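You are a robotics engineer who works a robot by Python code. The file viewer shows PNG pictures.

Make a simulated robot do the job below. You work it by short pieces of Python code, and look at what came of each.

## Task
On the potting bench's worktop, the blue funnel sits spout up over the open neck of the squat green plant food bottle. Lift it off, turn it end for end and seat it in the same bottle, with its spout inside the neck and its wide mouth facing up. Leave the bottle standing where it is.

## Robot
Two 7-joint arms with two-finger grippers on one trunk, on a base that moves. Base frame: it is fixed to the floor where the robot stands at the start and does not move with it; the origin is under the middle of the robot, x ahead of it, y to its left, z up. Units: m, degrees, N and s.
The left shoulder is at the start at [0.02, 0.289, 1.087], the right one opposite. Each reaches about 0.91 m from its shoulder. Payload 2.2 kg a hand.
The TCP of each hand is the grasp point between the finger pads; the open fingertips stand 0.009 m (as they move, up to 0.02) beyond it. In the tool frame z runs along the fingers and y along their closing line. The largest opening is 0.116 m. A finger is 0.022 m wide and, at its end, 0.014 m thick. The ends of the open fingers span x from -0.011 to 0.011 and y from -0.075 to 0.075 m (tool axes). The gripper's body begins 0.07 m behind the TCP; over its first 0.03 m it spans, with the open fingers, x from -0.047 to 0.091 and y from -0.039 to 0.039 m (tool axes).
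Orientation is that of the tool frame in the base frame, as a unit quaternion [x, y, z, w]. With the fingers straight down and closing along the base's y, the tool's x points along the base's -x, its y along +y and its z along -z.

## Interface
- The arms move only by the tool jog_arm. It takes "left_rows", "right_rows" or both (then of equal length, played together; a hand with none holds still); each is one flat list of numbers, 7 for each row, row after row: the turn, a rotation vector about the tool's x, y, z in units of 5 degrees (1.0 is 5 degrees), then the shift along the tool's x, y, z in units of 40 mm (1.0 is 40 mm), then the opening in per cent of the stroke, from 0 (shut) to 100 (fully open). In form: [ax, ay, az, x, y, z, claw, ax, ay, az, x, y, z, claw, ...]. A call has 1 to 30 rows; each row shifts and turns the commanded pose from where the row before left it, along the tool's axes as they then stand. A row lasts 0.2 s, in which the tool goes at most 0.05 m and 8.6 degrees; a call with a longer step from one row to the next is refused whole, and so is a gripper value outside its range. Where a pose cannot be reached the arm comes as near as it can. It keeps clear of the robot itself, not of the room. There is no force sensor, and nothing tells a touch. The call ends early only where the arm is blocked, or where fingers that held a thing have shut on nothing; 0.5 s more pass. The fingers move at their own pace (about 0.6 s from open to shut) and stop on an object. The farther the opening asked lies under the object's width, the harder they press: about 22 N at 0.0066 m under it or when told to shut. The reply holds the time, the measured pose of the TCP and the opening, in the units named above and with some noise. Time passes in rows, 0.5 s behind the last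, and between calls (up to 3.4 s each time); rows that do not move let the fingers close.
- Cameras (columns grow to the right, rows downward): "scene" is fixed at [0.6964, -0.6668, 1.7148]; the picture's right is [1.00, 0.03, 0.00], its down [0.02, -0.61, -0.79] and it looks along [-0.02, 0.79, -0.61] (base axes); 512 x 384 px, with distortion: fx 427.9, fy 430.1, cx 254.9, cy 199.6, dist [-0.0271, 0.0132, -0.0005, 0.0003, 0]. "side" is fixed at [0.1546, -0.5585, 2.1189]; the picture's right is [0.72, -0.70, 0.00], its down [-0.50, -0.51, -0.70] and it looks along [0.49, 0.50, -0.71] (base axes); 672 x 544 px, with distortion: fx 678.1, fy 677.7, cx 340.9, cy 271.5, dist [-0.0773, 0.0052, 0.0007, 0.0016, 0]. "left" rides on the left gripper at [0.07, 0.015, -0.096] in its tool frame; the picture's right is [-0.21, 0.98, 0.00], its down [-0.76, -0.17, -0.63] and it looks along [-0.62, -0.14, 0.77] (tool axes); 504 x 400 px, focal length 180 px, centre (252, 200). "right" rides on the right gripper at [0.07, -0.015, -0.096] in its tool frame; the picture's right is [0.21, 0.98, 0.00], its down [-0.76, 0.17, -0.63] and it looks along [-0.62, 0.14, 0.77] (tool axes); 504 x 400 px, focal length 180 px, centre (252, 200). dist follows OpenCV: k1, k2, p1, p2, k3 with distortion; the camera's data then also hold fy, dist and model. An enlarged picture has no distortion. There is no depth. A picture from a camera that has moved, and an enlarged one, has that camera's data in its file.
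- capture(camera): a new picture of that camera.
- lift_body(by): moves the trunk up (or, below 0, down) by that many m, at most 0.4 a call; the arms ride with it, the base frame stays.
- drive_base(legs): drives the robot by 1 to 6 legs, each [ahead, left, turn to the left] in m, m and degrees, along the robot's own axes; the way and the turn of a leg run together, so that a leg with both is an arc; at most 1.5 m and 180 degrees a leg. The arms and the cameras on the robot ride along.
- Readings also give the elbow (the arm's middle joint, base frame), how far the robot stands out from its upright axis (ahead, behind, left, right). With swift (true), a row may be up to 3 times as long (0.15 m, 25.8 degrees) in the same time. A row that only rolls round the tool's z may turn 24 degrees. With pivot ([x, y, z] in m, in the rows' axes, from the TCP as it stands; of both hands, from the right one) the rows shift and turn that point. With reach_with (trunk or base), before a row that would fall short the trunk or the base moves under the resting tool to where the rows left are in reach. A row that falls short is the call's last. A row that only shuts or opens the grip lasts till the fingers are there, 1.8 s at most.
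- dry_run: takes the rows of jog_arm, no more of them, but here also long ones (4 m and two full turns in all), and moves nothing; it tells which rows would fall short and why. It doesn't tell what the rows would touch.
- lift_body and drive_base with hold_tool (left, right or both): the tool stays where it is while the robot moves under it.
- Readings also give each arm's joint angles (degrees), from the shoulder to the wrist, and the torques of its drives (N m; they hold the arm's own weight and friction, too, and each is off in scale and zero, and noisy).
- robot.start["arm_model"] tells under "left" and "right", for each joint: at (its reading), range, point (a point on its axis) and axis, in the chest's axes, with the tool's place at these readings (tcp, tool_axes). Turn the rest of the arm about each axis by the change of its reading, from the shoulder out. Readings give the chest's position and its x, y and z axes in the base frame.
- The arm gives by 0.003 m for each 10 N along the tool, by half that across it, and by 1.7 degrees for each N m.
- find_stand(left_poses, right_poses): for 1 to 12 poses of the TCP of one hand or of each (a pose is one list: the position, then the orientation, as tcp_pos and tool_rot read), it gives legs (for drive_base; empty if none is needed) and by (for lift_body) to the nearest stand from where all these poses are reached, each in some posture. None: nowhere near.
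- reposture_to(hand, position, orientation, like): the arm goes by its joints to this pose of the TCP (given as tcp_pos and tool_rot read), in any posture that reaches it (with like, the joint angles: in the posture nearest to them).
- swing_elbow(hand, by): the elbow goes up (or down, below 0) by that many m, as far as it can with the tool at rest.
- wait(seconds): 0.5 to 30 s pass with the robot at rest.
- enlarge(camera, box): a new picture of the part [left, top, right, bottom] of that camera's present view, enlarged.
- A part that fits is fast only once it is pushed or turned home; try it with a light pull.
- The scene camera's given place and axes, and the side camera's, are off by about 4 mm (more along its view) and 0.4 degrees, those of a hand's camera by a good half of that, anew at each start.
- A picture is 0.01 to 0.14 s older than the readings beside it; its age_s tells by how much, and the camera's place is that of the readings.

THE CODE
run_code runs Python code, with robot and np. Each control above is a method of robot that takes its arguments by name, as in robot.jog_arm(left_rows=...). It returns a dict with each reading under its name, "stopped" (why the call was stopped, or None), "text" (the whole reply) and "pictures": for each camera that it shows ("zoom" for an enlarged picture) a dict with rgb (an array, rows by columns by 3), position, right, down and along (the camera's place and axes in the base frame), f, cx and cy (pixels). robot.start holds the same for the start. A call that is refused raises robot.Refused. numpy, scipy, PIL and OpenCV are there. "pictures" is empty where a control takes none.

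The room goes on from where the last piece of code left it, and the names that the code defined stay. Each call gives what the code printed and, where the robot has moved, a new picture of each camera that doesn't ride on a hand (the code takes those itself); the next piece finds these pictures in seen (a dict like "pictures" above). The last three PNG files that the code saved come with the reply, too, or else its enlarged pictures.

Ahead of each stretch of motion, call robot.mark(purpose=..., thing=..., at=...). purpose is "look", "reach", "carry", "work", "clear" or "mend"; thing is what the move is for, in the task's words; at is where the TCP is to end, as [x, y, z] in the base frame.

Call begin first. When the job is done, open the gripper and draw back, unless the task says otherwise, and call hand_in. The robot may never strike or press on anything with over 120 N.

Request:
begin()

```text
The code runs in /workdir/runs/start0.
time: 0.0
left_tcp_pos: [0.4973, 0.1771, 1.3087]
left_tool_rot: [0.0, 1.0, 0.0, -0.001]
left_width: 0.1143
left_joint angles: [157.2, -0.2, 22.2, 55.3, -8.5, -103.1, 18.7]
left_joint torques: [23.98, 2.47, 0.85, -5.33, 0.07, 0.3, 0.01]
left_elbow: [0.1915, 0.2769, 1.409]
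right_tcp_pos: [0.4095, -0.2413, 1.3093]
right_tool_rot: [0.0, 1.0, 0.0, 0.0]
right_width: 0.1144
right_joint angles: [170.1, 16.1, 31.2, 78.7, -19.2, -100.2, 26.1]
right_joint torques: [11.44, -0.72, 3.32, -7.54, -0.04, -0.13, 0.1]
right_elbow: [0.1076, -0.3751, 1.4308]
trunk travel left (down, up): [-0.23, 0.26]
robot x, y, heading: [-0.0041, -0.0019, 0.0]
stands out: [0.546, 0.308, 0.351, 0.454]
chest position: [0.003, -0.0017, 1.0866]
chest axes: [[1.0, 0.0, -0.0032], [0.0, 1.0, 0.0007], [0.0032, -0.0007, 1.0]]
at 0 s; pictures: scene, side
```

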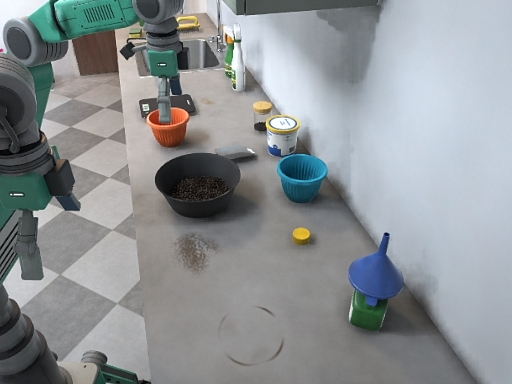

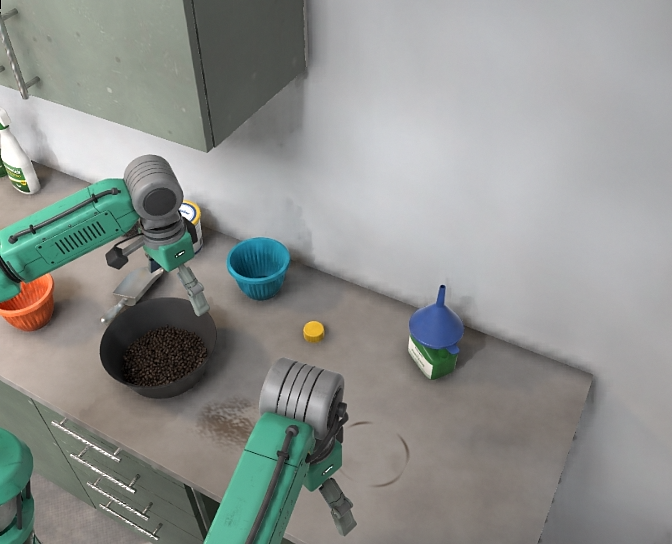

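```python
import json, PIL.Image as I
print(robot.start.keys())
print(json.dumps(robot.start["arm_model"],default=lambda x: np.asarray(x).tolist()))
for k,p in robot.start["pictures"].items():
    print(k,{a:b for a,b in p.items() if a!='rgb'})
z1=robot.enlarge(camera="scene",box=[320,222,440,342])
z2=robot.enlarge(camera="side",box=[376,270,496,390])
for z in (z1,z2):
    print(z['text']); p=z['pictures']['zoom']; print(p['rgb'].shape,{a:b for a,b in p.items() if a!='rgb'})
```

```text
dict_keys(['stopped', 'text', 'time', 'left_tcp_pos', 'left_tool_rot', 'left_width', 'left_joint angles', 'left_joint torques', 'left_elbow', 'right_tcp_pos', 'right_tool_rot', 'right_width', 'right_joint angles', 'right_joint torques', 'right_elbow', 'trunk travel left (down, up)', 'robot x, y, heading', 'stands out', 'chest position', 'chest axes', 'pictures', 'arm_model'])
{"left": {"at": [157.22, -0.15, 22.17, 55.32, -8.53, -103.11, 18.66], "range": [[-66.0, 170.0], [-23.0, 147.0], [-147.0, 147.0], [2.0, 144.0], [-164.0, 164.0], [-115.0, 115.0], [-172.0, 172.0]], "point": [[0.0165, 0.2163, 0.0009], [0.0165, 0.2893, 0.0009], [0.0584, 0.2891, 0.1017], [0.183, 0.2768, 0.3258], [0.2768, 0.2499, 0.3809], [0.4873, 0.1787, 0.4339], [0.4876, 0.1787, 0.3789]], "axis": [[0.0, -1.0, 0.0007], [-0.9232, 0.0003, 0.3842], [-0.3842, 0.002, -0.9232], [0.3493, 0.926, -0.1433], [-0.9214, 0.3116, -0.2322], [-0.3202, -0.9474, -0.0009], [-0.0055, 0.0009, 1.0]], "slides": [false, false, false, false, false, false, false], "tcp": [0.4885, 0.1785, 0.2263], "tool_axes": [[-1.0, 0.0002, -0.0055], [0.0002, 1.0, -0.0009], [0.0055, -0.0009, -1.0]]}, "right": {"at": [170.05, 16.08, 31.16, 78.7, -19.22, -100.16, 26.15], "range": [[-66.0, 170.0], [-23.0, 147.0], [-147.0, 147.0], [2.0, 144.0], [-164.0, 164.0], [-115.0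, 115.0], [-172.0, 172.0]], "point": [[0.0165, -0.2149, 0.0012], [0.0165, -0.2879, 0.0013], [0.0343, -0.3181, 0.1047], [0.1029, -0.3729, 0.3459], [0.1975, -0.3379, 0.3945], [0.3992, -0.2388, 0.4359], [0.3995, -0.2389, 0.3809]], "axis": [[0.0, -1.0, 0.0007], [0.9855, -0.0001, -0.1696], [0.1629, -0.2764, 0.9471], [-0.4697, 0.8225, 0.3208], [0.8828, 0.4334, 0.1815], [0.4402, -0.8979, 0.0031], [0.0059, -0.0005, -1.0]], "slides": [false, false, false, false, false, false, false], "tcp": [0.4004, -0.239, 0.2283], "tool_axes": [[-1.0, 0.0005, -0.0059], [0.0005, 1.0, -0.0005], [0.0059, -0.0005, -1.0]]}}
scene {'position': array([ 0.6964, -0.6668,  1.7148]), 'right': array([0.9996, 0.0268, 0.    ]), 'down': array([ 0.0163, -0.6082, -0.7936]), 'along': array([-0.0212,  0.7933, -0.6084]), 'f': 427.9, 'cx': 254.9, 'cy': 199.6, 'fy': 430.1, 'dist': array([-0.0271,  0.0132, -0.0005,  0.0003,  0.    ]), 'model': 'radial', 'age_s': 0.126}
right {'position': array([ 0.3398, -0.2566,  1.4045]), 'right': array([-2.134e-01,  9.770e-01,  2.000e-04]), 'down': array([0.7567, 0.1651, 0.6327]), 'along': array([ 0.6181,  0.1352, -0.7744]), 'f': 180.1, 'cx': 252.0, 'cy': 200.0, 'age_s': 0.118}
left {'position': array([0.4268, 0.1927, 1.4044]), 'right': array([0.2144, 0.9768, 0.0013]), 'down': array([ 0.7563, -0.1668,  0.6326]), 'along': array([ 0.6181, -0.1346, -0.7745]), 'f': 180.1, 'cx': 252.0, 'cy': 200.0, 'age_s': 0.113}
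side {'position': array([ 0.1546, -0.5585,  2.1189]), 'right': array([ 0.7152, -0.6989,  0.    ]), 'down': array([-0.4971, -0.5087, -0.703 ]), 'along': array([ 0.4913,  0.5028, -0.7112]), 'f': 678.1, 'cx': 340.9, 'cy': 271.5, 'fy': 677.7, 'dist': array([-0.0773,  0.0052,  0.0007,  0.0016,  0.    ]), 'model': 'radial', 'age_s': 0.125}
3.19 times; it has an f, cx and cy of its own
(384, 512, 3) {'position': array([ 0.6964, -0.6668,  1.7148]), 'right': array([0.9996, 0.0268, 0.    ]), 'down': array([ 0.0163, -0.6082, -0.7936]), 'along': array([-0.0212,  0.7933, -0.6084]), 'f': 1364.6, 'cx': -145.0, 'cy': -71.3, 'age_s': 0.126}
4.51 times; it has an f, cx and cy of its own
(544, 672, 3) {'position': array([ 0.1546, -0.5585,  2.1189]), 'right': array([ 0.7152, -0.6989,  0.    ]), 'down': array([-0.4971, -0.5087, -0.703 ]), 'along': array([ 0.4913,  0.5028, -0.7112]), 'f': 3057.1, 'cx': -94.6, 'cy': 6.7, 'age_s': 0.125}
at 0 s; pictures: 002_zoom.png, 003_zoom.png
```

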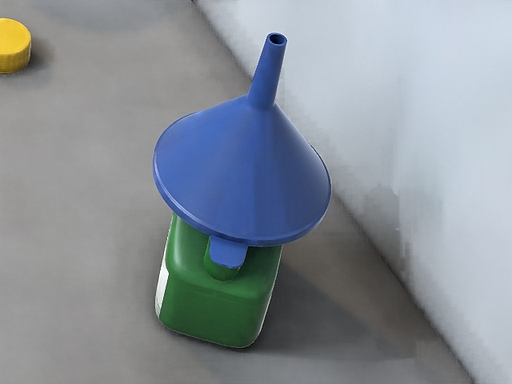

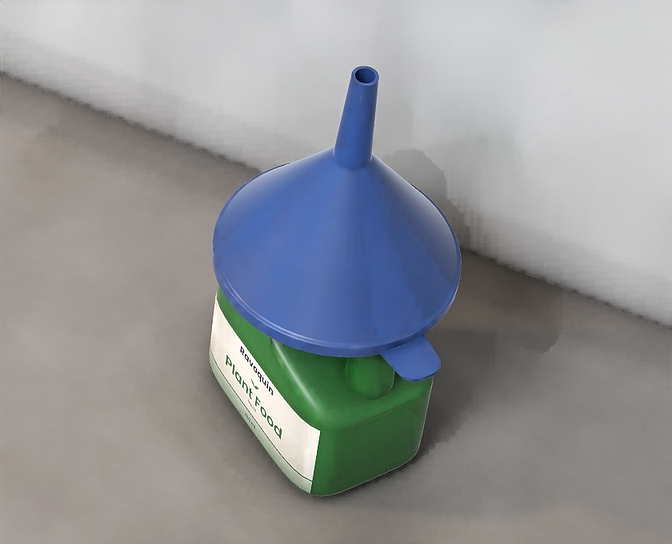

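```python
import cv2
from scipy.spatial.transform import Rotation as R
from scipy.optimize import least_squares
np.set_printoptions(precision=4,suppress=True)
def ray(p,u,v):
    if 'dist' in p:
        K=np.array([[p['f'],0,p['cx']],[0,p.get('fy',p['f']),p['cy']],[0,0,1]])
        x,y=cv2.undistortPoints(np.array([[[u,v]]],float),K,np.array(p['dist']))[0,0]
    else:
        x=(u-p['cx'])/p['f'];y=(v-p['cy'])/p['f']
    d=x*np.array(p['right'])+y*np.array(p['down'])+np.array(p['along'])
    return np.array(p['position']),d/np.linalg.norm(d)
def proj(p,X):
    X=np.atleast_2d(X)-p['position']
    c=np.stack([X@p['right'],X@p['down'],X@p['along']],1)
    if 'dist' in p:
        K=np.array([[p['f'],0,p['cx']],[0,p.get('fy',p['f']),p['cy']],[0,0,1]])
        return cv2.projectPoints(c,np.zeros(3),np.zeros(3),K,np.array(p['dist']))[0][:,0]
    return np.stack([p['cx']+p['f']*c[:,0]/c[:,2],p['cy']+p['f']*c[:,1]/c[:,2]],1)
def tri(*obs):
    A=np.zeros((3,3));b=np.zeros(3);rs=[]
    for p,u,v in obs:
        o,d=ray(p,u,v);M=np.eye(3)-np.outer(d,d);A+=M;b+=M@o;rs.append((o,M))
    X=np.linalg.solve(A,b)
    return X,[float(np.linalg.norm(M@(X-o))) for o,M in rs]
def onz(p,u,v,z):
    o,d=ray(p,u,v);return o+d*(z-o[2])/d[2]
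A=z1['pictures']['zoom'];B=z2['pictures']['zoom']
print('tip',tri((A,277,39),(B,365,75)))
print('spout base',tri((A,260,102),(B,352,158)))
print('tab',tri((A,227,266),(B,424,375)))
print('bottle corner near',tri((A,160,325),(B,316,495)))
print('bottle corner 2',tri((A,250,348),(B,416,459)))
S=robot.start['pictures']['scene'];D=robot.start['pictures']['side']
print('cap',tri((S,301.5,233),(D,314,328)))
for k in ('left','right'):
    I.fromarray(robot.start['pictures'][k]['rgb']).resize((1008,800),I.LANCZOS).save(k+'.png')
```

```text
tip (array([ 0.9341, -0.0461,  1.1578]), [0.002075270566789502, 0.002075270566789654])
spout base (array([ 0.9333, -0.0465,  1.1049]), [0.002073166968194758, 0.002073166968194631])
tab (array([ 0.9123, -0.1155,  1.0304]), [0.0017257634993761907, 0.0017257634993761697])
bottle corner near (array([ 0.8898, -0.084 ,  0.9284]), [0.0009110024967030729, 0.0009110024967030711])
bottle corner 2 (array([ 0.9478, -0.0986,  0.9209]), [0.003950223726944459, 0.003950223726944674])
cap (array([0.7963, 0.1843, 0.9508]), [0.0023709148799651385, 0.0023709148799652933])
at 0 s; pictures: left.png, right.png
```

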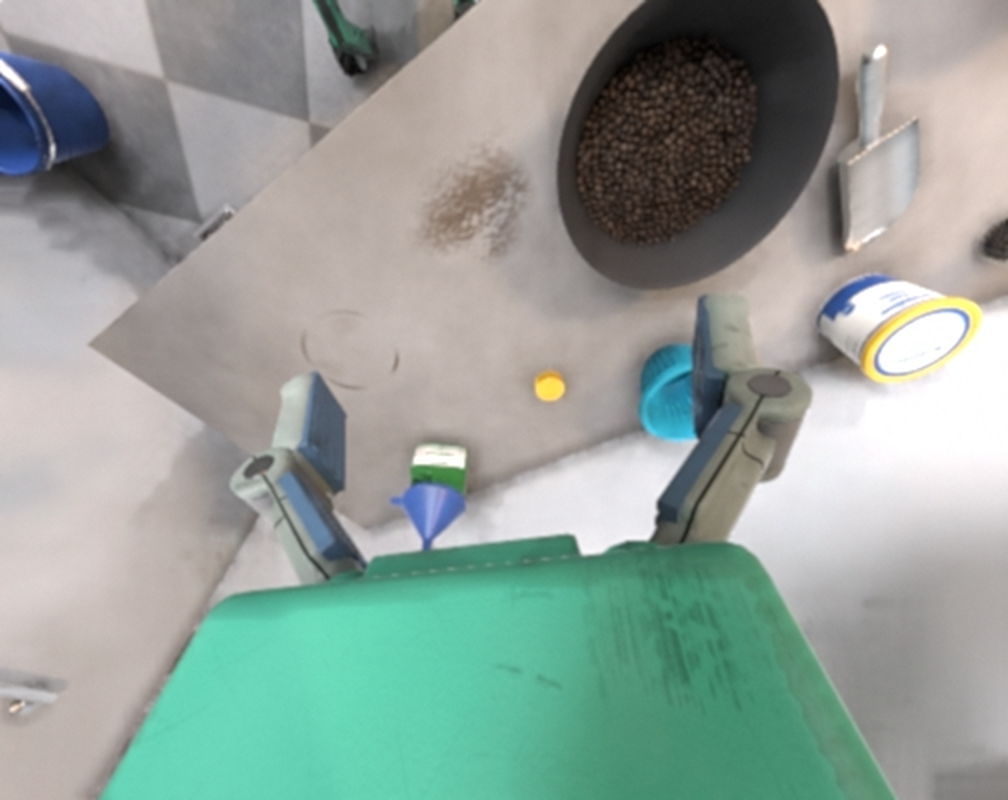

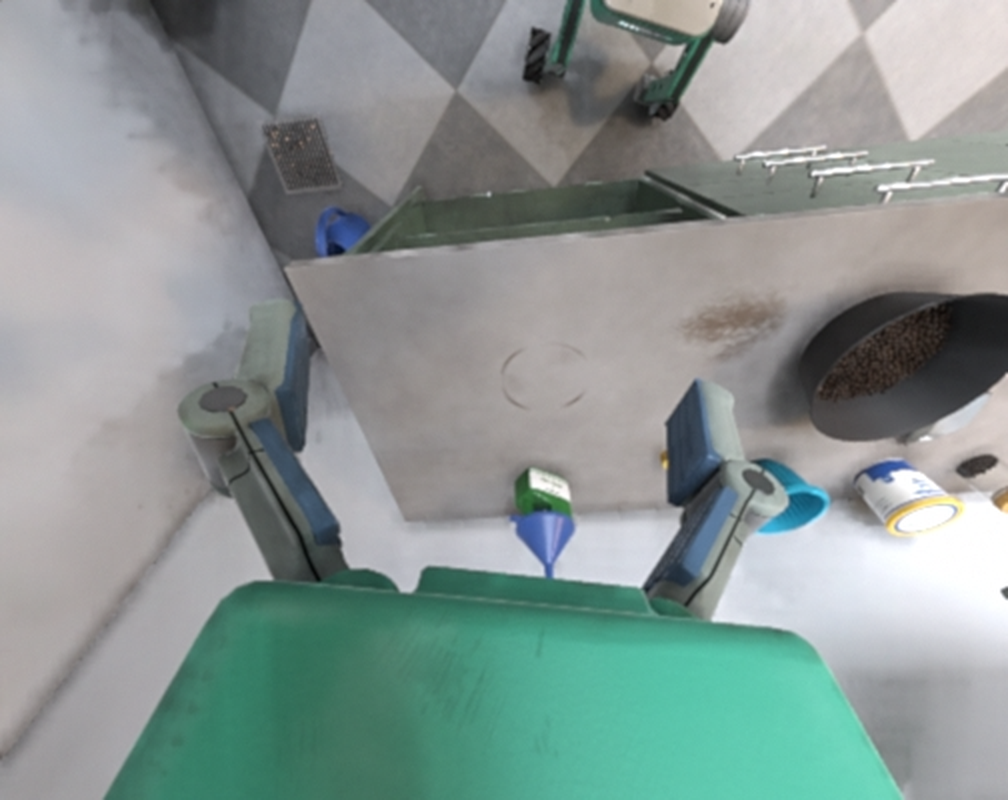

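```python
z3=robot.enlarge(camera="left",box=[185,215,255,280]); z4=robot.enlarge(camera="right",box=[237,228,307,293])
z5=robot.enlarge(camera="scene",box=[335,262,415,335])
C=z3['pictures']['zoom'];E=z4['pictures']['zoom'];F=z5['pictures']['zoom']
for p in (C,E,F): print(p['rgb'].shape,{a:b for a,b in p.items() if a!='rgb'})
```

```text
(400, 504, 3) {'position': array([0.4268, 0.1927, 1.4044]), 'right': array([0.2144, 0.9768, 0.0013]), 'down': array([ 0.7563, -0.1668,  0.6326]), 'along': array([ 0.6181, -0.1346, -0.7745]), 'f': 1108.5, 'cx': 448.9, 'cy': -92.3, 'age_s': 0.113}
(400, 504, 3) {'position': array([ 0.3398, -0.2566,  1.4045]), 'right': array([-0.2134,  0.977 ,  0.0002]), 'down': array([0.7567, 0.1651, 0.6327]), 'along': array([ 0.6181,  0.1352, -0.7744]), 'f': 1108.5, 'cx': 128.9, 'cy': -172.3, 'age_s': 0.118}
(384, 512, 3) {'position': array([ 0.6964, -0.6668,  1.7148]), 'right': array([0.9996, 0.0268, 0.    ]), 'down': array([ 0.0163, -0.6082, -0.7936]), 'along': array([-0.0212,  0.7933, -0.6084]), 'f': 2237.7, 'cx': -374.7, 'cy': -325.1, 'age_s': 0.126}
at 0 s; pictures: 004_zoom.png, 005_zoom.png, 006_zoom.png
```

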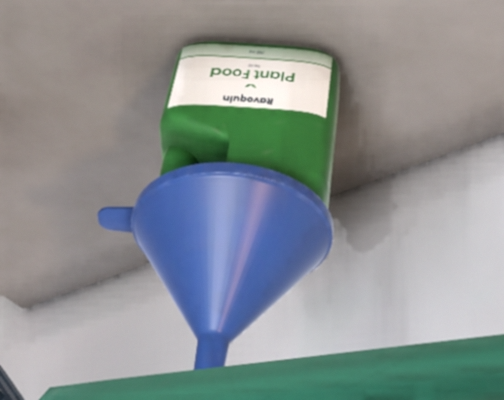

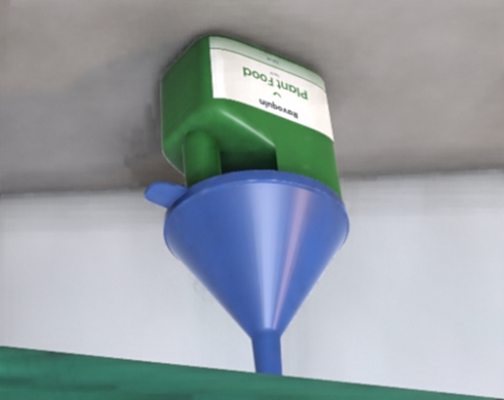

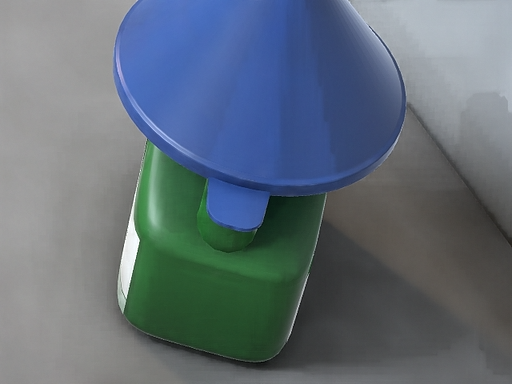

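```python
def bluemask(p):
    im=p['rgb'].astype(int)
    m=((im[...,2]-im[...,0]>35)&(im[...,2]-im[...,1]>18)).astype(np.uint8)
    m=cv2.morphologyEx(m,cv2.MORPH_CLOSE,np.ones((5,5),np.uint8))
    cs,_=cv2.findContours(m,cv2.RETR_EXTERNAL,cv2.CHAIN_APPROX_NONE)
    c=max(cs,key=cv2.contourArea)[:,0,:].astype(float)
    return c
def frame(ax):
    ax=ax/np.linalg.norm(ax);u=np.cross([0,1,0],ax);u/=np.linalg.norm(u);return u,np.cross(ax,u),ax
th=np.linspace(0,2*np.pi,90,endpoint=False)
def circ(c,ax,r):
    u,v,_=frame(np.array(ax,float));return np.array(c)+r*(np.outer(np.cos(th),u)+np.outer(np.sin(th),v))
def sd_poly(pts,poly):
    a=poly;b=np.roll(poly,-1,0);e=b-a
    w=pts[:,None,:]-a[None]
    t=np.clip((w*e).sum(2)/np.maximum((e*e).sum(1),1e-9),0,1)
    d=np.linalg.norm(w-t[...,None]*e,axis=2).min(1)
    cr=e[None,:,0]*w[...,1]-e[None,:,1]*w[...,0]
    ins=(cr>=0).all(1)|(cr<=0).all(1)
    return np.where(ins,-d,d)
from scipy.spatial import ConvexHull
def funnel_polys(p,c,ax,prof):
    ax=np.array(ax)/np.linalg.norm(ax)
    cs=[proj(p,circ(c+h*ax,ax,r)) for h,r in prof]
    out=[]
    for a,b in zip(cs[:-1],cs[1:]):
        P=np.vstack([a,b]);out.append(P[ConvexHull(P).vertices])
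    return out
views=[A,B,C,E];conts=[bluemask(p) for p in views]
# exclude tab + occluded
ex=[[(200,238,255,275)],[(378,335,450,390)],[(90,195,138,240),(180,360,240,400)],[(135,170,192,214),(240,366,300,400)]]
pts=[]
for c,e in zip(conts,ex):
    k=np.ones(len(c),bool)
    for l,t,r,b in e: k&=~((c[:,0]>l)&(c[:,0]<r)&(c[:,1]>t)&(c[:,1]<b))
    pts.append(c[k][::3])
def unpack(x):
    c=x[:3];ax=np.array([x[3],x[4],1.]);prof=[(0,x[5]),(x[6],x[5]),(x[6]+1e-4,x[5]-0.002),(x[7],x[8]),(x[9],x[10])]
    return c,ax,prof
def res(x):
    c,ax,prof=unpack(x);r=[]
    for i,(p,P) in enumerate(zip(views,pts)):
        off=x[11+2*i:13+2*i]
        s=p['f']/np.linalg.norm(c-p['position'])
        d=np.min([sd_poly(P-off*s,q) for q in funnel_polys(p,c,ax,prof)],0)+0.5
        r.append(d/s/0.001*0.5); r.append(off/(0.007 if i<2 else 0.004))
    return np.concatenate(r)
x0=np.r_[0.933,-0.046,1.03,0,0,0.055,0.005,0.075,0.009,0.128,0.006,np.zeros(8)]
s=least_squares(res,x0,loss='soft_l1',x_scale=0.01)
print(s.x)
c,ax,prof=unpack(s.x)
ims=[]
for i,p in enumerate(views):
    im=p['rgb'].copy();sc=p['f']/np.linalg.norm(c-p['position'])
    for q in funnel_polys(p,c,ax,prof): cv2.polylines(im,[np.round(q+s.x[11+2*i:13+2*i]*sc).astype(np.int32)],True,(255,0,0),1)
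    ims.append(cv2.resize(im,(512,400)))
I.fromarray(np.vstack([np.hstack(ims[:2]),np.hstack(ims[2:])])).save('fit.png')
L=robot.start['pictures']['left'];Rr=robot.start['pictures']['right']
print('cap',tri((S,301.5,233),(D,314,328),(L,274.7,193.5)))
print('corner wall',tri((D,592,375),(L,186,265),(Rr,203,260)))
print('corner front',tri((L,44.5,172),(Rr,142.5,132.5)))
for uv in [(470,384),(345,200),(250,78),(151,384),(135,240),(120,85)]: print(uv,onz(S,*uv,0.925))
```

```text
[ 0.9335 -0.0475  1.0284  0.0128 -0.0024  0.0566  0.0065  0.0719  0.0083
  0.1247  0.0058  0.0003 -0.0079 -0.0021 -0.0016  0.0027 -0.005   0.0008
 -0.002 ]
cap (array([0.7961, 0.1907, 0.9403]), [0.006018634285070803, 0.004118967261175217, 0.007709080856437242])
corner wall (array([ 1.1726, -0.319 ,  0.8994]), [0.0037196690894301093, 0.003925466934036398, 0.005432802540042709])
corner front (array([ 0.5715, -0.5157,  0.9019]), [0.000986106455033576, 0.0009861064550336317])
(470, 384) [ 1.1054 -0.216   0.925 ]
(345, 200) [0.9421 0.3683 0.925 ]
(250, 78) [0.6196 1.3203 0.925 ]
(151, 384) [ 0.4817 -0.2314  0.925 ]
(135, 240) [0.349  0.1754 0.925 ]
(120, 85) [0.0144 1.2223 0.925 ]
at 0 s; pictures: fit.png
```

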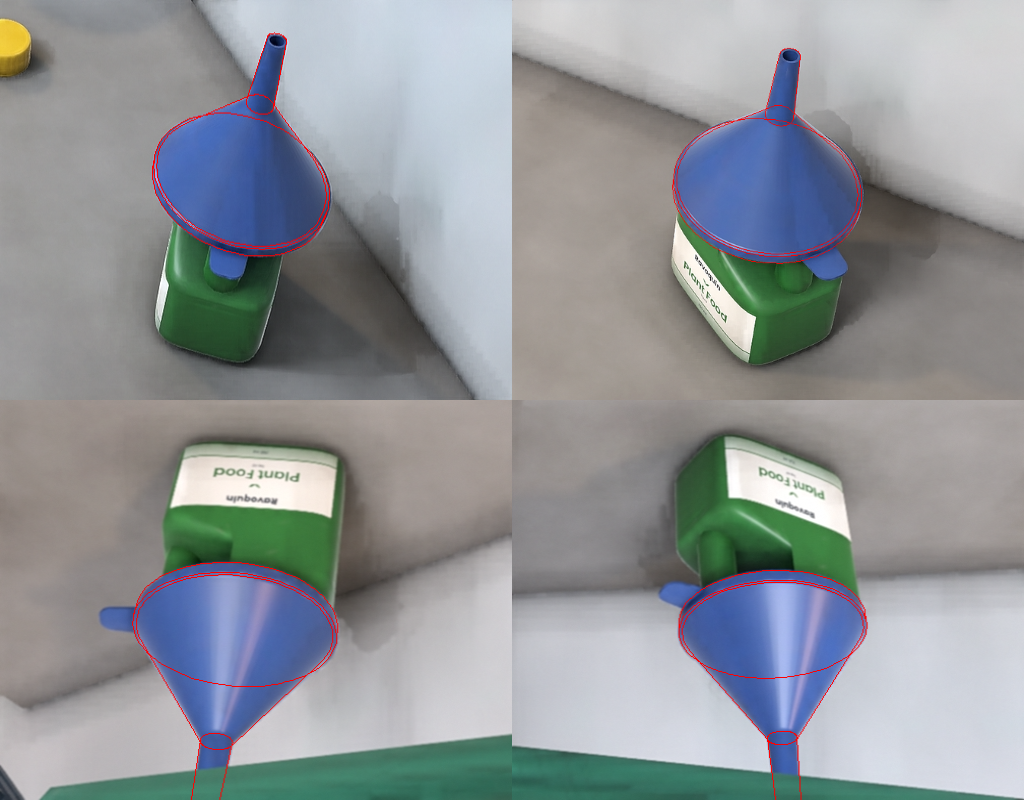

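```python
z6=robot.enlarge(camera="right",box=[240,0,400,110]); z7=robot.enlarge(camera="right",box=[110,40,340,150]);z8=robot.enlarge(camera="left",box=[0,0,260,200])
for uv in [(470,384),(345,200),(250,78),(151,384),(135,240),(120,85)]: print(uv,onz(S,*uv,0.905))
for uv in [(268,27),(330,48)]: print('wheel',onz(Rr,*uv,0.07))
print('wheel L',onz(L,176,25,0.07))
print('drain',onz(Rr,152,78,0),'bucket',onz(Rr,172,116,0.15), 'wall right',onz(Rr,75,0,0),onz(Rr,140,130,0))
print('cab bottom',onz(Rr,322,86,0.0),onz(Rr,209,94,0.0),onz(Rr,322,86,0.1),onz(Rr,209,94,0.1))
```

```text
(470, 384) [ 1.1158 -0.2046  0.905 ]
(345, 200) [0.9483 0.3945 0.905 ]
(250, 78) [0.6177 1.3706 0.905 ]
(151, 384) [ 0.4762 -0.2204  0.905 ]
(135, 240) [0.3402 0.1967 0.905 ]
(120, 85) [-0.0029  1.2702  0.905 ]
wheel [ 0.2165 -0.1954  0.07  ]
wheel [0.2246 0.1708 0.07  ]
wheel L [ 0.2278 -0.1767  0.07  ]
drain [ 0.6013 -0.8626  0.    ] bucket [ 0.762  -0.6974  0.15  ] wall right [ 0.3279 -1.2153  0.    ] [ 0.9684 -0.9951 -0.    ]
cab bottom [0.407  0.2341 0.    ] [ 0.6137 -0.4957  0.    ] [0.4022 0.1991 0.1   ] [ 0.5942 -0.4787  0.1   ]
at 0 s; pictures: 007_zoom.png, 008_zoom.png, 009_zoom.png
```

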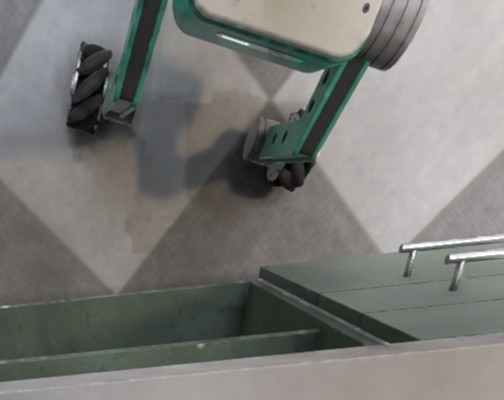

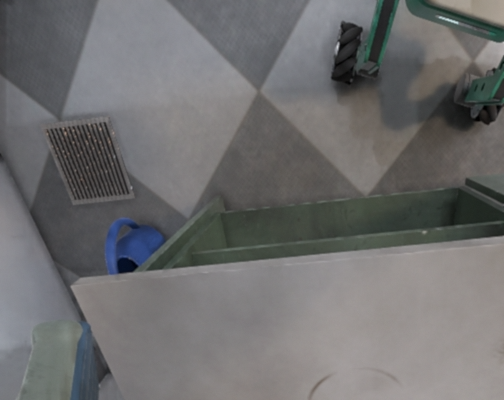

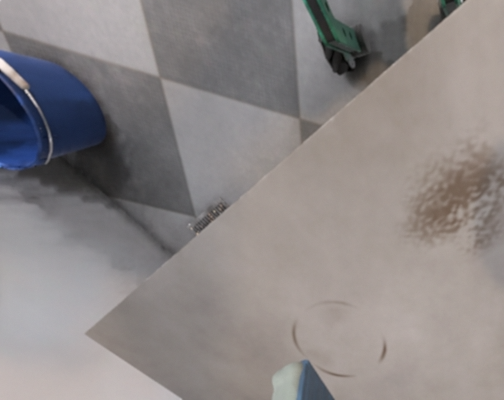

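```python
print('bucket',onz(L,50,62,0.0),onz(L,10,55,0.25))
# tab direction from all views, with the fitted offsets
def off(i,u,v):
    p=views[i];sc=p['f']/np.linalg.norm(c-p['position']);o=s.x[11+2*i:13+2*i]*sc
    return p,u-o[0],v-o[1]
T,e=tri(off(0,224,267),off(1,429,376),off(2,98,218),off(3,147,190));print(T,e,T-c,np.degrees(np.arctan2(*(c-T)[[1,0]])),np.linalg.norm((T-c)[:2]))
def toolR(head,roll,pitch=0):
    # roll 0: y up ; 90: y left, camera below ; 180: y down
    h=np.radians(head);z=np.array([np.cos(h),np.sin(h),0]);y=np.array([0,0,1.]);x=np.cross(y,z)
    return R.from_matrix(np.c_[x,y,z])*R.from_euler('x',pitch,degrees=True)*R.from_euler('z',-roll,degrees=True)
def rows_from(p0,R0,poses):
    out=[]
    for p,Rn,g in poses:
        rv=(R0.inv()*Rn).as_rotvec(degrees=True)/5; sh=R0.inv().apply(np.array(p)-p0)/0.04
        out+=list(rv)+list(sh)+[g];p0,R0=np.array(p),Rn
    return [float(v) for v in out]
print(toolR(73,90).as_matrix())
d=np.array([np.cos(np.radians(73)),np.sin(np.radians(73)),0])
G=c-d*0.078
up=np.array([0,0,1.])
key=[(G-d*0.06,toolR(73,0),30),(G,toolR(73,0),30),(G+up*0.09,toolR(73,0),0),(G+up*0.17,toolR(73,90),0),(G+up*0.21,toolR(73,180),0),(G+up*0.11,toolR(73,180),0),(G+up*0.11-d*0.08,toolR(73,180),0)]
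print(robot.find_stand(right_poses=[list(map(float,np.r_[p,q.as_quat()])) for p,q,g in key])['text'])
st=robot.start
n=np.array([np.cos(np.radians(18)),np.sin(np.radians(18)),0]);t=np.array([-n[1],n[0],0])
for bn,bt,hd in [(0.06,-0.2,18),(0.06,-0.3,18),(0.03,-0.3,30)]:
    b=bn*n+bt*t;Rb=R.from_euler('z',hd,degrees=True)
    kk=[(Rb.inv().apply(p-b),Rb.inv()*q,g) for p,q,g in key]
    r=robot.dry_run(right_rows=rows_from(np.array(st['right_tcp_pos']),R.from_quat(st['right_tool_rot']),kk))
    print(b,hd,r['text'])
```

```text
bucket [ 0.2019 -1.0353  0.    ] [ 0.1764 -0.9862  0.25  ]
[ 0.9114 -0.1213  1.0295] [0.0015566565260876364, 0.0007241154186845125, 0.0005822240981857663, 0.0006539355342064805] [-0.0222 -0.0737  0.0011] 73.25655628008612 0.07699292321725051
[[-0.     -0.9563  0.2924]
 [ 0.      0.2924  0.9563]
 [-1.      0.      0.    ]]
legs: [[0.15, 0.0, 0.0], [0.0, 0.0, 30.0]]
by: 0.0
[ 0.1189 -0.1717  0.    ] 18 every row is in reach
[ 0.1498 -0.2668  0.    ] 18 every row is in reach
[ 0.1212 -0.276   0.    ] 30 every row is in reach
at 0 s; pictures: scene, side
```

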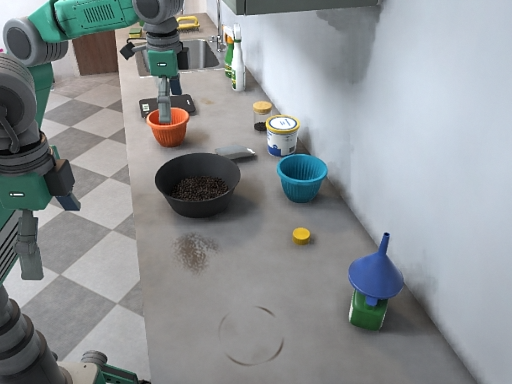

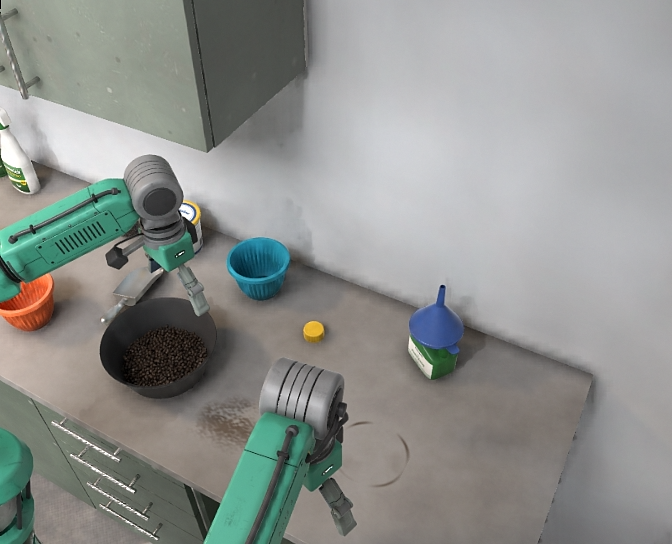

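```python
from scipy.spatial.transform import Slerp
M=robot.start['arm_model']['right']
def fk(q):
    Rm=np.eye(3);tt=np.zeros(3);P=[]
    for i in range(7):
        a=np.array(M['axis'][i]);p=np.array(M['point'][i]);P.append(Rm@p+tt)
        Ri=R.from_rotvec(a/np.linalg.norm(a)*np.radians(q[i]-M['at'][i])).as_matrix()
        tt=Rm@(p-Ri@p)+tt;Rm=Rm@Ri
    return Rm@np.array(M['tcp'])+tt,R.from_matrix(Rm@np.array(M['tool_axes']).T),P
lo,hi=np.array(M['range']).T
def ik(p,Rt,q0):
    def f(q):
        pp,Rq,_=fk(q);return np.r_[(pp-p)*1000,(Rq.inv()*Rt).as_rotvec(degrees=True)*3,(q-q0)*0.03,(q-(lo+hi)/2)/(hi-lo)*1.0]
    r=least_squares(f,np.clip(q0,lo+.1,hi-.1),bounds=(lo,hi));return r.x,np.linalg.norm(r.fun[:6])
def bez(P,u):
    P=[np.array(p,float) for p in P]
    while len(P)>1:P=[a*(1-u)+b*u for a,b in zip(P[:-1],P[1:])]
    return P[0]
def ease(u,a=0.2):
    v=1/(1-a)
    return v*u*u/(2*a) if u<a else (1-v*(1-u)**2/(2*a) if u>1-a else v*(u-a/2))
b=np.array([0.135,-0.22,0]);Rb=R.from_euler('z',18,degrees=True)
p0=b+Rb.apply(st['right_tcp_pos']);R0=Rb*R.from_quat(st['right_tool_rot'])
def reach_path(p0,R0,pe,Re,N=22,g=35):
    sl=Slerp([0,1],R.concatenate([R0,Re]))
    return [(bez([p0,pe-d*0.12+up*0.03,pe],ease(i/N)),sl(ease(i/N)),100+(g-100)*min(1,i/N*1.3)) for i in range(1,N+1)]
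path=reach_path(p0,R0,G-d*0.05,toolR(73,0))
print(np.degrees((R0.inv()*toolR(73,0)).magnitude()))
path+=[(G,toolR(73,0),0),(G+up*0.08,toolR(73,0),0)]+[(G+up*(0.08+0.13*i/12),toolR(73,15*i),0) for i in range(1,13)]+[(G+up*0.11,toolR(73,180),0)]
q=np.array(st['right_joint angles'],float)
for p,Rt,g in path:
    q,e=ik(Rb.inv().apply(p-b)-np.array(st['chest position']),Rb.inv()*Rt,q)
    print(np.round(q),round(e,2),fk(q)[2][3]+st['chest position'])
```

```text
95.18799868740209
[169.  16.  31.  79. -20. -99.  26.] 0.0 [ 0.1137 -0.377   1.4299]
[168.  17.  31.  79. -20. -97.  27.] 0.0 [ 0.1194 -0.3833  1.4265]
[166.  19.  31.  80. -20. -93.  27.] 0.0 [ 0.1286 -0.3931  1.4208]
[164.  21.  30.  81. -19. -88.  27.] 0.0 [ 0.1414 -0.406   1.412 ]
[161.  24.  30.  82. -19. -82.  27.] 0.0 [ 0.1569 -0.4208  1.3999]
[157.  26.  30.  82. -18. -76.  27.] 0.0 [ 0.1725 -0.4349  1.3861]
[154.  28.  31.  82. -17. -70.  26.] 0.0 [ 0.1876 -0.448   1.3709]
[150.  31.  31.  82. -16. -65.  25.] 0.0 [ 0.2023 -0.4602  1.3543]
[146.  33.  33.  82. -15. -60.  24.] 0.0 [ 0.2163 -0.4713  1.3363]
[142.  35.  34.  81. -13. -55.  22.] 0.0 [ 0.2297 -0.4813  1.3171]
[138.  36.  37.  80. -11. -51.  20.] 0.0 [ 0.2423 -0.4901  1.2967]
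[133.  38.  40.  79.  -9. -47.  17.] 0.0 [ 0.2541 -0.4978  1.2751]
[128.  39.  43.  78.  -6. -43.  14.] 0.0 [ 0.2652 -0.5041  1.2524]
[123.  41.  48.  77.  -3. -39.  11.] 0.0 [ 0.2754 -0.509   1.2287]
[117.  42.  52.  76.   0. -36.   7.] 0.0 [ 0.2847 -0.5124  1.2039]
[111.  42.  58.  75.   4. -33.   2.] 0.01 [ 0.2932 -0.514   1.1782]
[105.  42.  64.  74.   7. -31.  -3.] 0.01 [ 0.3009 -0.5137  1.1515]
[ 99.  42.  71.  73.  11. -29.  -8.] 0.01 [ 0.3076 -0.5113  1.1245]
[ 94.  41.  76.  72.  14. -27. -12.] 0.01 [ 0.3123 -0.5076  1.1021]
[ 90.  41.  81.  71.  16. -26. -15.] 0.01 [ 0.3154 -0.5038  1.0859]
[ 88.  40.  83.  71.  17. -26. -17.] 0.0 [ 0.3171 -0.5011  1.0762]
[ 88.  40.  84.  71.  17. -26. -18.] 0.0 [ 0.3177 -0.5002  1.073 ]
[ 88.  32.  84.  62.  17. -26. -17.] 0.01 [ 0.3445 -0.4557  1.0715]
[ 97.  32.  78.  63.  17. -25.  -8.] 0.01 [ 0.3423 -0.4566  1.1248]
[ 97.  32.  81.  63.  12. -25. -19.] 0.01 [ 0.3421 -0.4569  1.1251]
[ 97.  32.  83.  62.   7. -25. -30.] 0.01 [ 0.3421 -0.4569  1.1254]
[ 97.  32.  85.  62.   1. -25. -40.] 0.01 [ 0.3422 -0.4565  1.1258]
[ 97.  32.  88.  62.  -4. -26. -51.] 0.01 [ 0.3426 -0.4558  1.1261]
[ 97.  32.  90.  61.  -9. -26. -62.] 0.01 [ 0.3431 -0.4547  1.1265]
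[ 96.  31.  92.  61. -14. -27. -72.] 0.01 [ 0.3438 -0.4531  1.127 ]
[ 96.  31.  95.  60. -18. -27. -84.] 0.01 [ 0.3447 -0.4512  1.1275]
[ 96.  31.  97.  59. -23. -28. -95.] 0.01 [ 0.3458 -0.4489  1.1282]
[  96.   30.   99.   59.  -27.  -29. -107.] 0.01 [ 0.347  -0.4462  1.129 ]
[  96.   30.  102.   58.  -31.  -30. -119.] 0.01 [ 0.3483 -0.4431  1.13  ]
[  96.   29.  104.   57.  -35.  -32. -131.] 0.01 [ 0.3498 -0.4396  1.1314]
[  96.   28.  106.   56.  -38.  -33. -144.] 0.01 [ 0.3513 -0.4357  1.1332]
[  85.   31.  110.   62.  -37.  -29. -152.] 0.01 [ 0.3469 -0.4506  1.0699]
at 0 s; pictures: none, as the robot has not moved
```

```python
robot.mark(purpose="reach",thing="blue funnel",at=[float(v) for v in G])
st=robot.drive_base(legs=[[0.10,-0.237,18]])
print(st['text'])
```

```text
time: 2.5
left_tcp_pos: [0.5563, 0.0928, 1.3098]
left_tool_rot: [-0.151, 0.988, 0.002, -0.001]
left_width: 0.1143
left_joint angles: [157.1, -0.3, 22.2, 55.1, -8.5, -103.2, 18.7]
left_joint torques: [23.68, 2.92, 0.69, -5.2, -0.05, 0.31, -0.01]
left_elbow: [0.232, 0.0948, 1.4083]
right_tcp_pos: [0.5982, -0.3312, 1.3111]
right_tool_rot: [-0.152, 0.988, 0.001, -0.001]
right_width: 0.1144
right_joint angles: [170.0, 16.2, 31.1, 78.7, -19.2, -100.2, 26.1]
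right_joint torques: [11.63, -1.36, 3.61, -7.61, 0.03, -0.09, 0.09]
right_elbow: [0.3482, -0.5503, 1.4312]
trunk travel left (down, up): [-0.23, 0.26]
robot x, y, heading: [0.1331, -0.2238, 17.3]
stands out: [0.546, 0.31, 0.35, 0.455]
chest position: [0.1381, -0.2249, 1.0857]
chest axes: [[0.9536, 0.3009, -0.0031], [-0.3009, 0.9536, 0.0015], [0.0034, -0.0005, 1.0]]
at 2 s; pictures: scene, side
```

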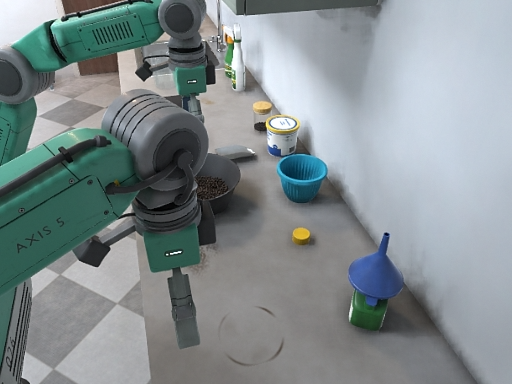

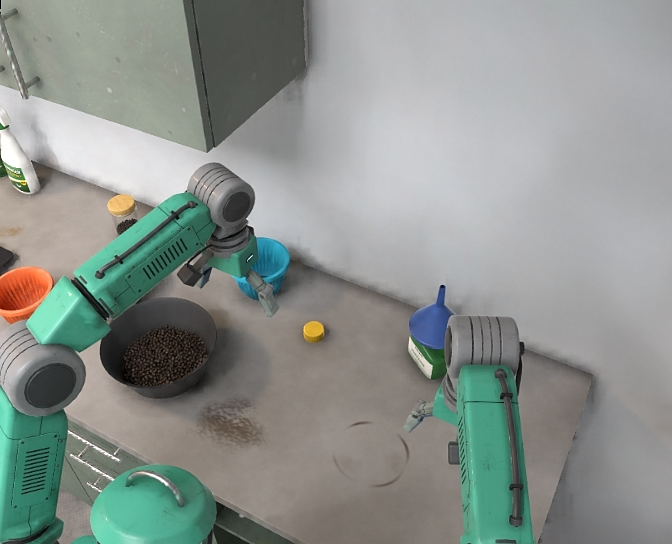

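```python
def zoom_at(cam,X,half):
    p=robot.capture(camera=cam)['pictures'][cam];u,v=proj(p,X)[0];h,w=p['rgb'].shape[:2]
    hw=half*w/h
    u=min(max(u,hw),w-hw);v=min(max(v,half),h-half)
    return robot.enlarge(camera=cam,box=[int(u-hw),int(v-half),int(u+hw),int(v+half)])['pictures']['zoom']
C2=zoom_at('left',c+up*0.02,50);E2=zoom_at('right',c+up*0.02,50)
def cur(): return np.array(st['right_tcp_pos']),R.from_quat(st['right_tool_rot'])
p0,R0=cur()
Gz=G+up*0.001
path=reach_path(p0,R0,Gz-d*0.045,toolR(73,0),N=18,g=30)
print(robot.dry_run(right_rows=rows_from(p0,R0,path+key[1:]))['text'])
print(np.abs(np.array(rows_from(p0,R0,path)).reshape(-1,7)).max(0))
```

```text
every row is in reach
[ 1.2073  0.3766  0.3737  0.7773  0.1668  0.7653 94.9444]
at 2 s; pictures: scene, side, 018_zoom.png, 020_zoom.png
```

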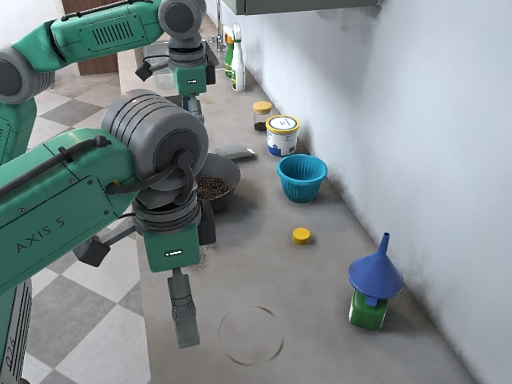

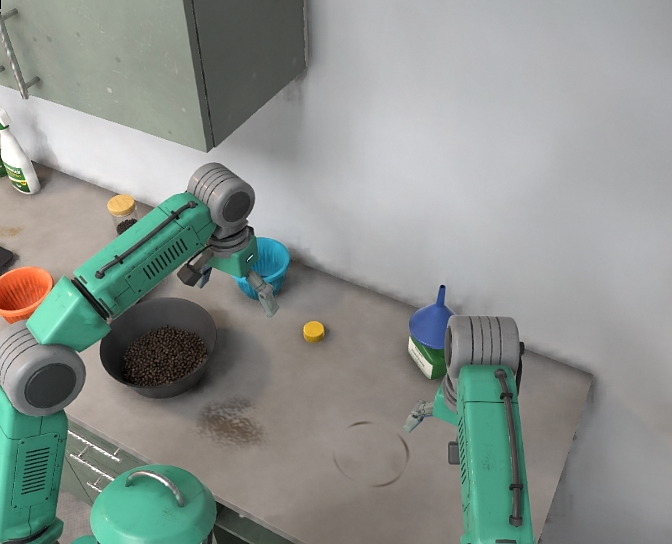

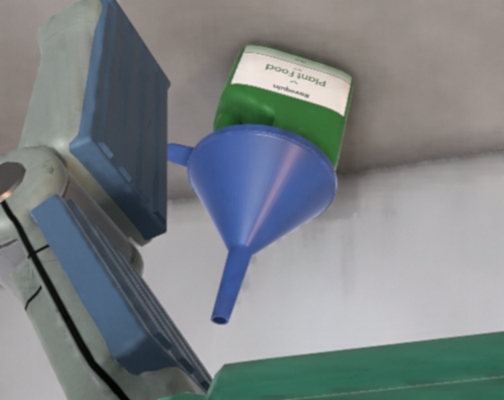

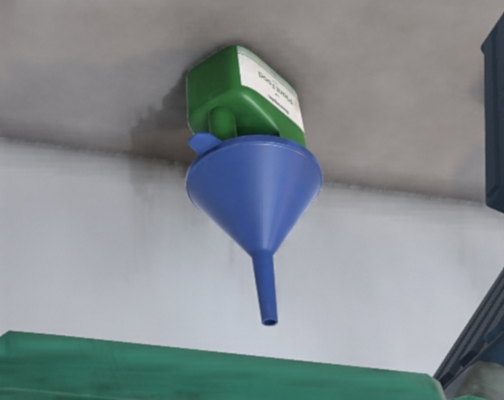

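```python
print(tri((C2,220,320),(E2,269,322)),tri((C2,239,251),(E2,263,253)))
robot.mark(purpose="reach",thing="blue funnel",at=[float(v) for v in Gz])
st=robot.jog_arm(right_rows=rows_from(p0,R0,path));print(st['text'])
H=robot.capture(camera='right')['pictures']['right']
I.fromarray(H['rgb']).resize((1008,800),I.LANCZOS).save('h.png')
E3=zoom_at('right',c+up*0.02,100);I.fromarray(E3['rgb']).resize((1008,800),I.LANCZOS).save('e3.png')
B3=zoom_at('side',G,60);I.fromarray(B3['rgb']).save('b3.png')
```

```text
(array([ 0.9352, -0.047 ,  1.1481]), [0.0020338193679993294, 0.0020338193679991907]) (array([ 0.9318, -0.0475,  1.096 ]), [0.0013547225776549406, 0.001354722577654843])
time: 7.1
left_tcp_pos: [0.5562, 0.0936, 1.3083]
left_tool_rot: [-0.151, 0.988, 0.001, -0.001]
left_width: 0.1143
left_joint angles: [157.5, -0.1, 22.2, 55.6, -8.5, -103.1, 18.7]
left_joint torques: [23.67, 1.97, 0.83, -5.69, 0.07, 0.29, 0.01]
left_elbow: [0.229, 0.0961, 1.412]
right_tcp_pos: [0.8954, -0.1643, 1.0311]
right_tool_rot: [0.105, 0.699, 0.7, 0.103]
right_width: 0.0335
right_joint angles: [89.7, 38.9, 81.9, 71.2, 20.2, -24.6, -19.5]
right_joint torques: [24.06, 1.39, 10.3, -0.42, 0.47, -0.47, 0.14]
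right_elbow: [0.5931, -0.5976, 1.0795]
right joints allow a turn about the tool's z of: [220.0, -200.0]
trunk travel left (down, up): [-0.23, 0.26]
robot x, y, heading: [0.1331, -0.2238, 17.3]
stands out: [0.765, 0.309, 0.35, 0.568]
chest position: [0.1397, -0.2246, 1.0852]
chest axes: [[0.9536, 0.301, -0.0045], [-0.301, 0.9536, 0.0014], [0.0047, 0.0, 1.0]]
at 7 s; pictures: scene, side, h.png, e3.png, b3.png
```

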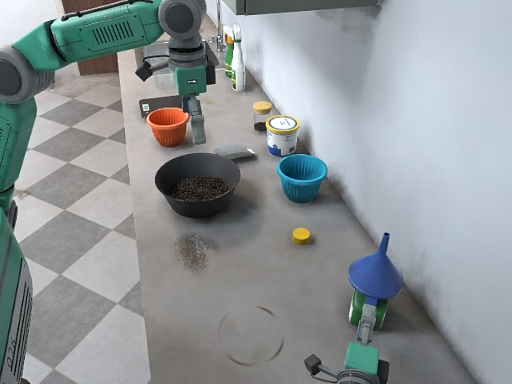

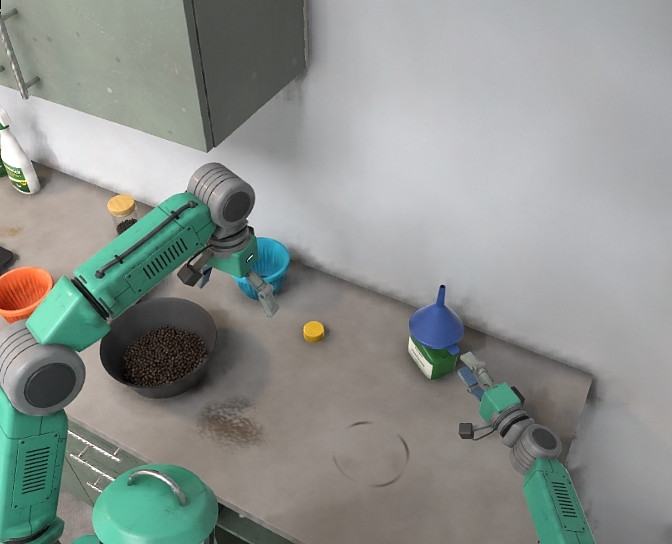

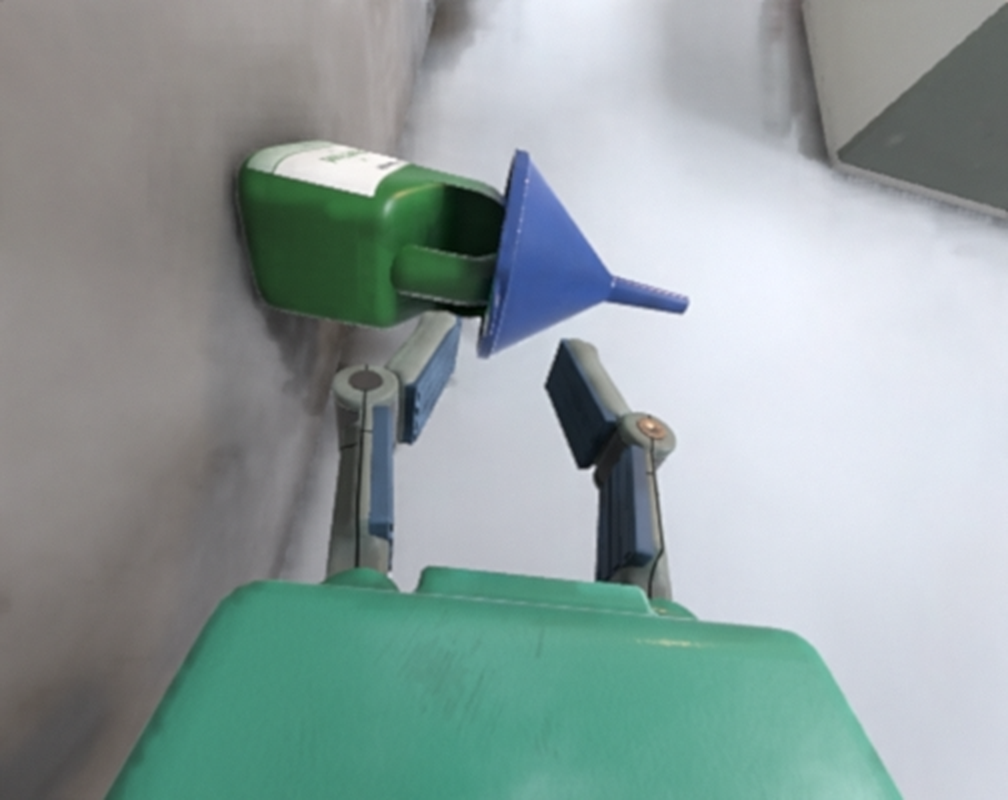

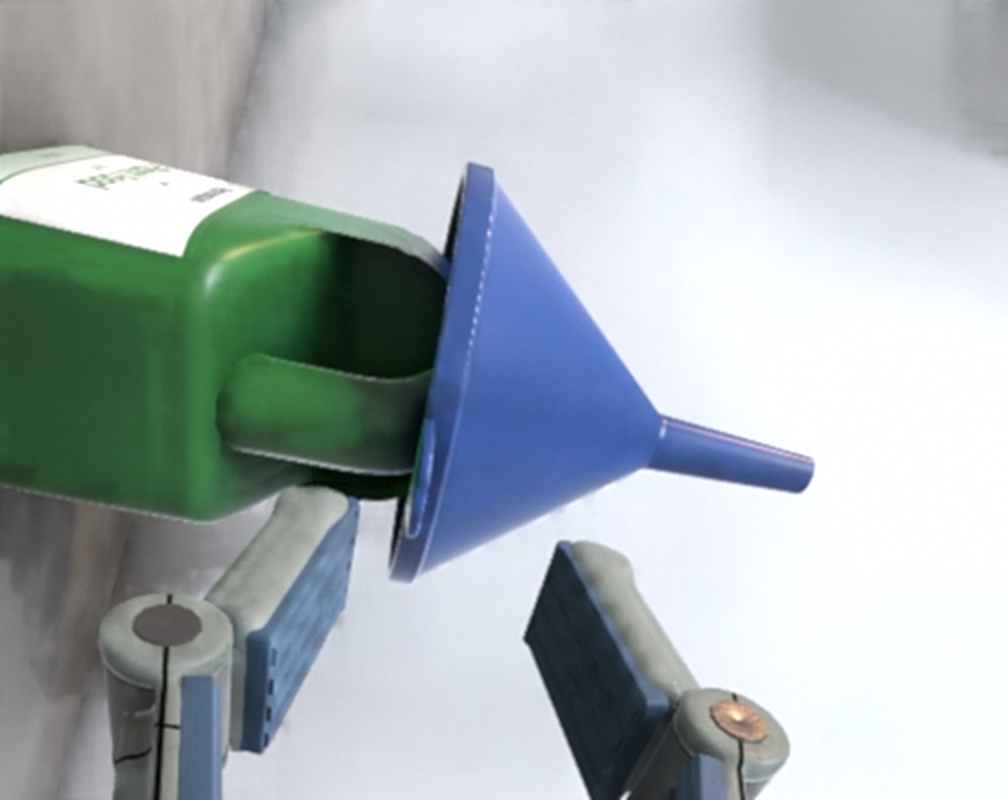

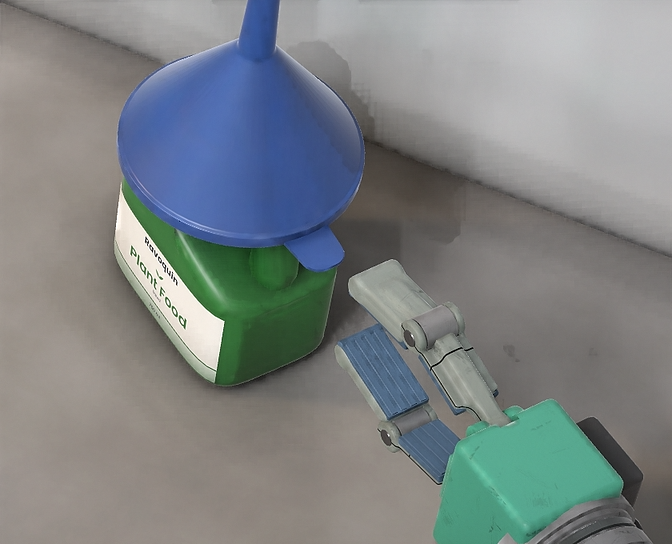

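```python
p0,R0=cur()
def totool(X): return R0.inv().apply(np.array(X)-p0)
def ontooly(p,u,v,y):
    o,dd=ray(p,u,v);o=totool(o);dd=R0.inv().apply(dd);return o+dd*(y-o[1])/dd[1]
def ontoolx(p,u,v,x):
    o,dd=ray(p,u,v);o=totool(o);dd=R0.inv().apply(dd);return o+dd*(x-o[0])/dd[0]
print('pad corners',ontoolx(E3,560/2,541/2,0.010),ontoolx(E3,524/2,638/2,-0.010),ontoolx(E3,359/2,500/2,0.010),ontoolx(E3,345/2,606/2,-0.010))
print('side lower pad',ontooly(B3,341,343,-0.017),ontooly(B3,379,324,-0.017))
print('tri lower pad',totool(tri((E3,359/2,500/2),(B3,341,343))[0]),totool(tri((E3,345/2,606/2),(B3,379,324))[0]))
X,e=tri((E2,269,322),(E3,808/2,474/2));print('tip',X,e,totool(X))
X,e=tri((E2,269,322),(E3,808/2,474/2),(C2,220,320));print('tip',X,e,totool(X))
A3=zoom_at('scene',G,36);C3=zoom_at('left',G,34);E4=zoom_at('right',G+d*0.008,34)
for nme,p in (('a',A3),('c',C3),('e',E4)): I.fromarray(p['rgb']).resize((p['rgb'].shape[1]*2,p['rgb'].shape[0]*2),I.LANCZOS).save(nme+'.png')
```

```text
pad corners [0.01   0.0176 0.0178] [-0.01    0.0164  0.0141] [ 0.01   -0.0192  0.018 ] [-0.01   -0.0185  0.014 ]
side lower pad [ 0.0098 -0.017   0.0205] [-0.0114 -0.017   0.0214]
tri lower pad [ 0.0083 -0.0193  0.0217] [-0.0137 -0.0189  0.0217]
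tip [ 0.9346 -0.0479  1.1508] [0.00021548570687115372, 0.00021548570687102866] [-0.0033  0.1195  0.1229]
tip [ 0.934  -0.0476  1.1493] [0.0016724774586230366, 0.0011709148808668277, 0.002645160351841578] [-0.0027  0.1181  0.123 ]
at 7 s; pictures: a.png, c.png, e.png
```

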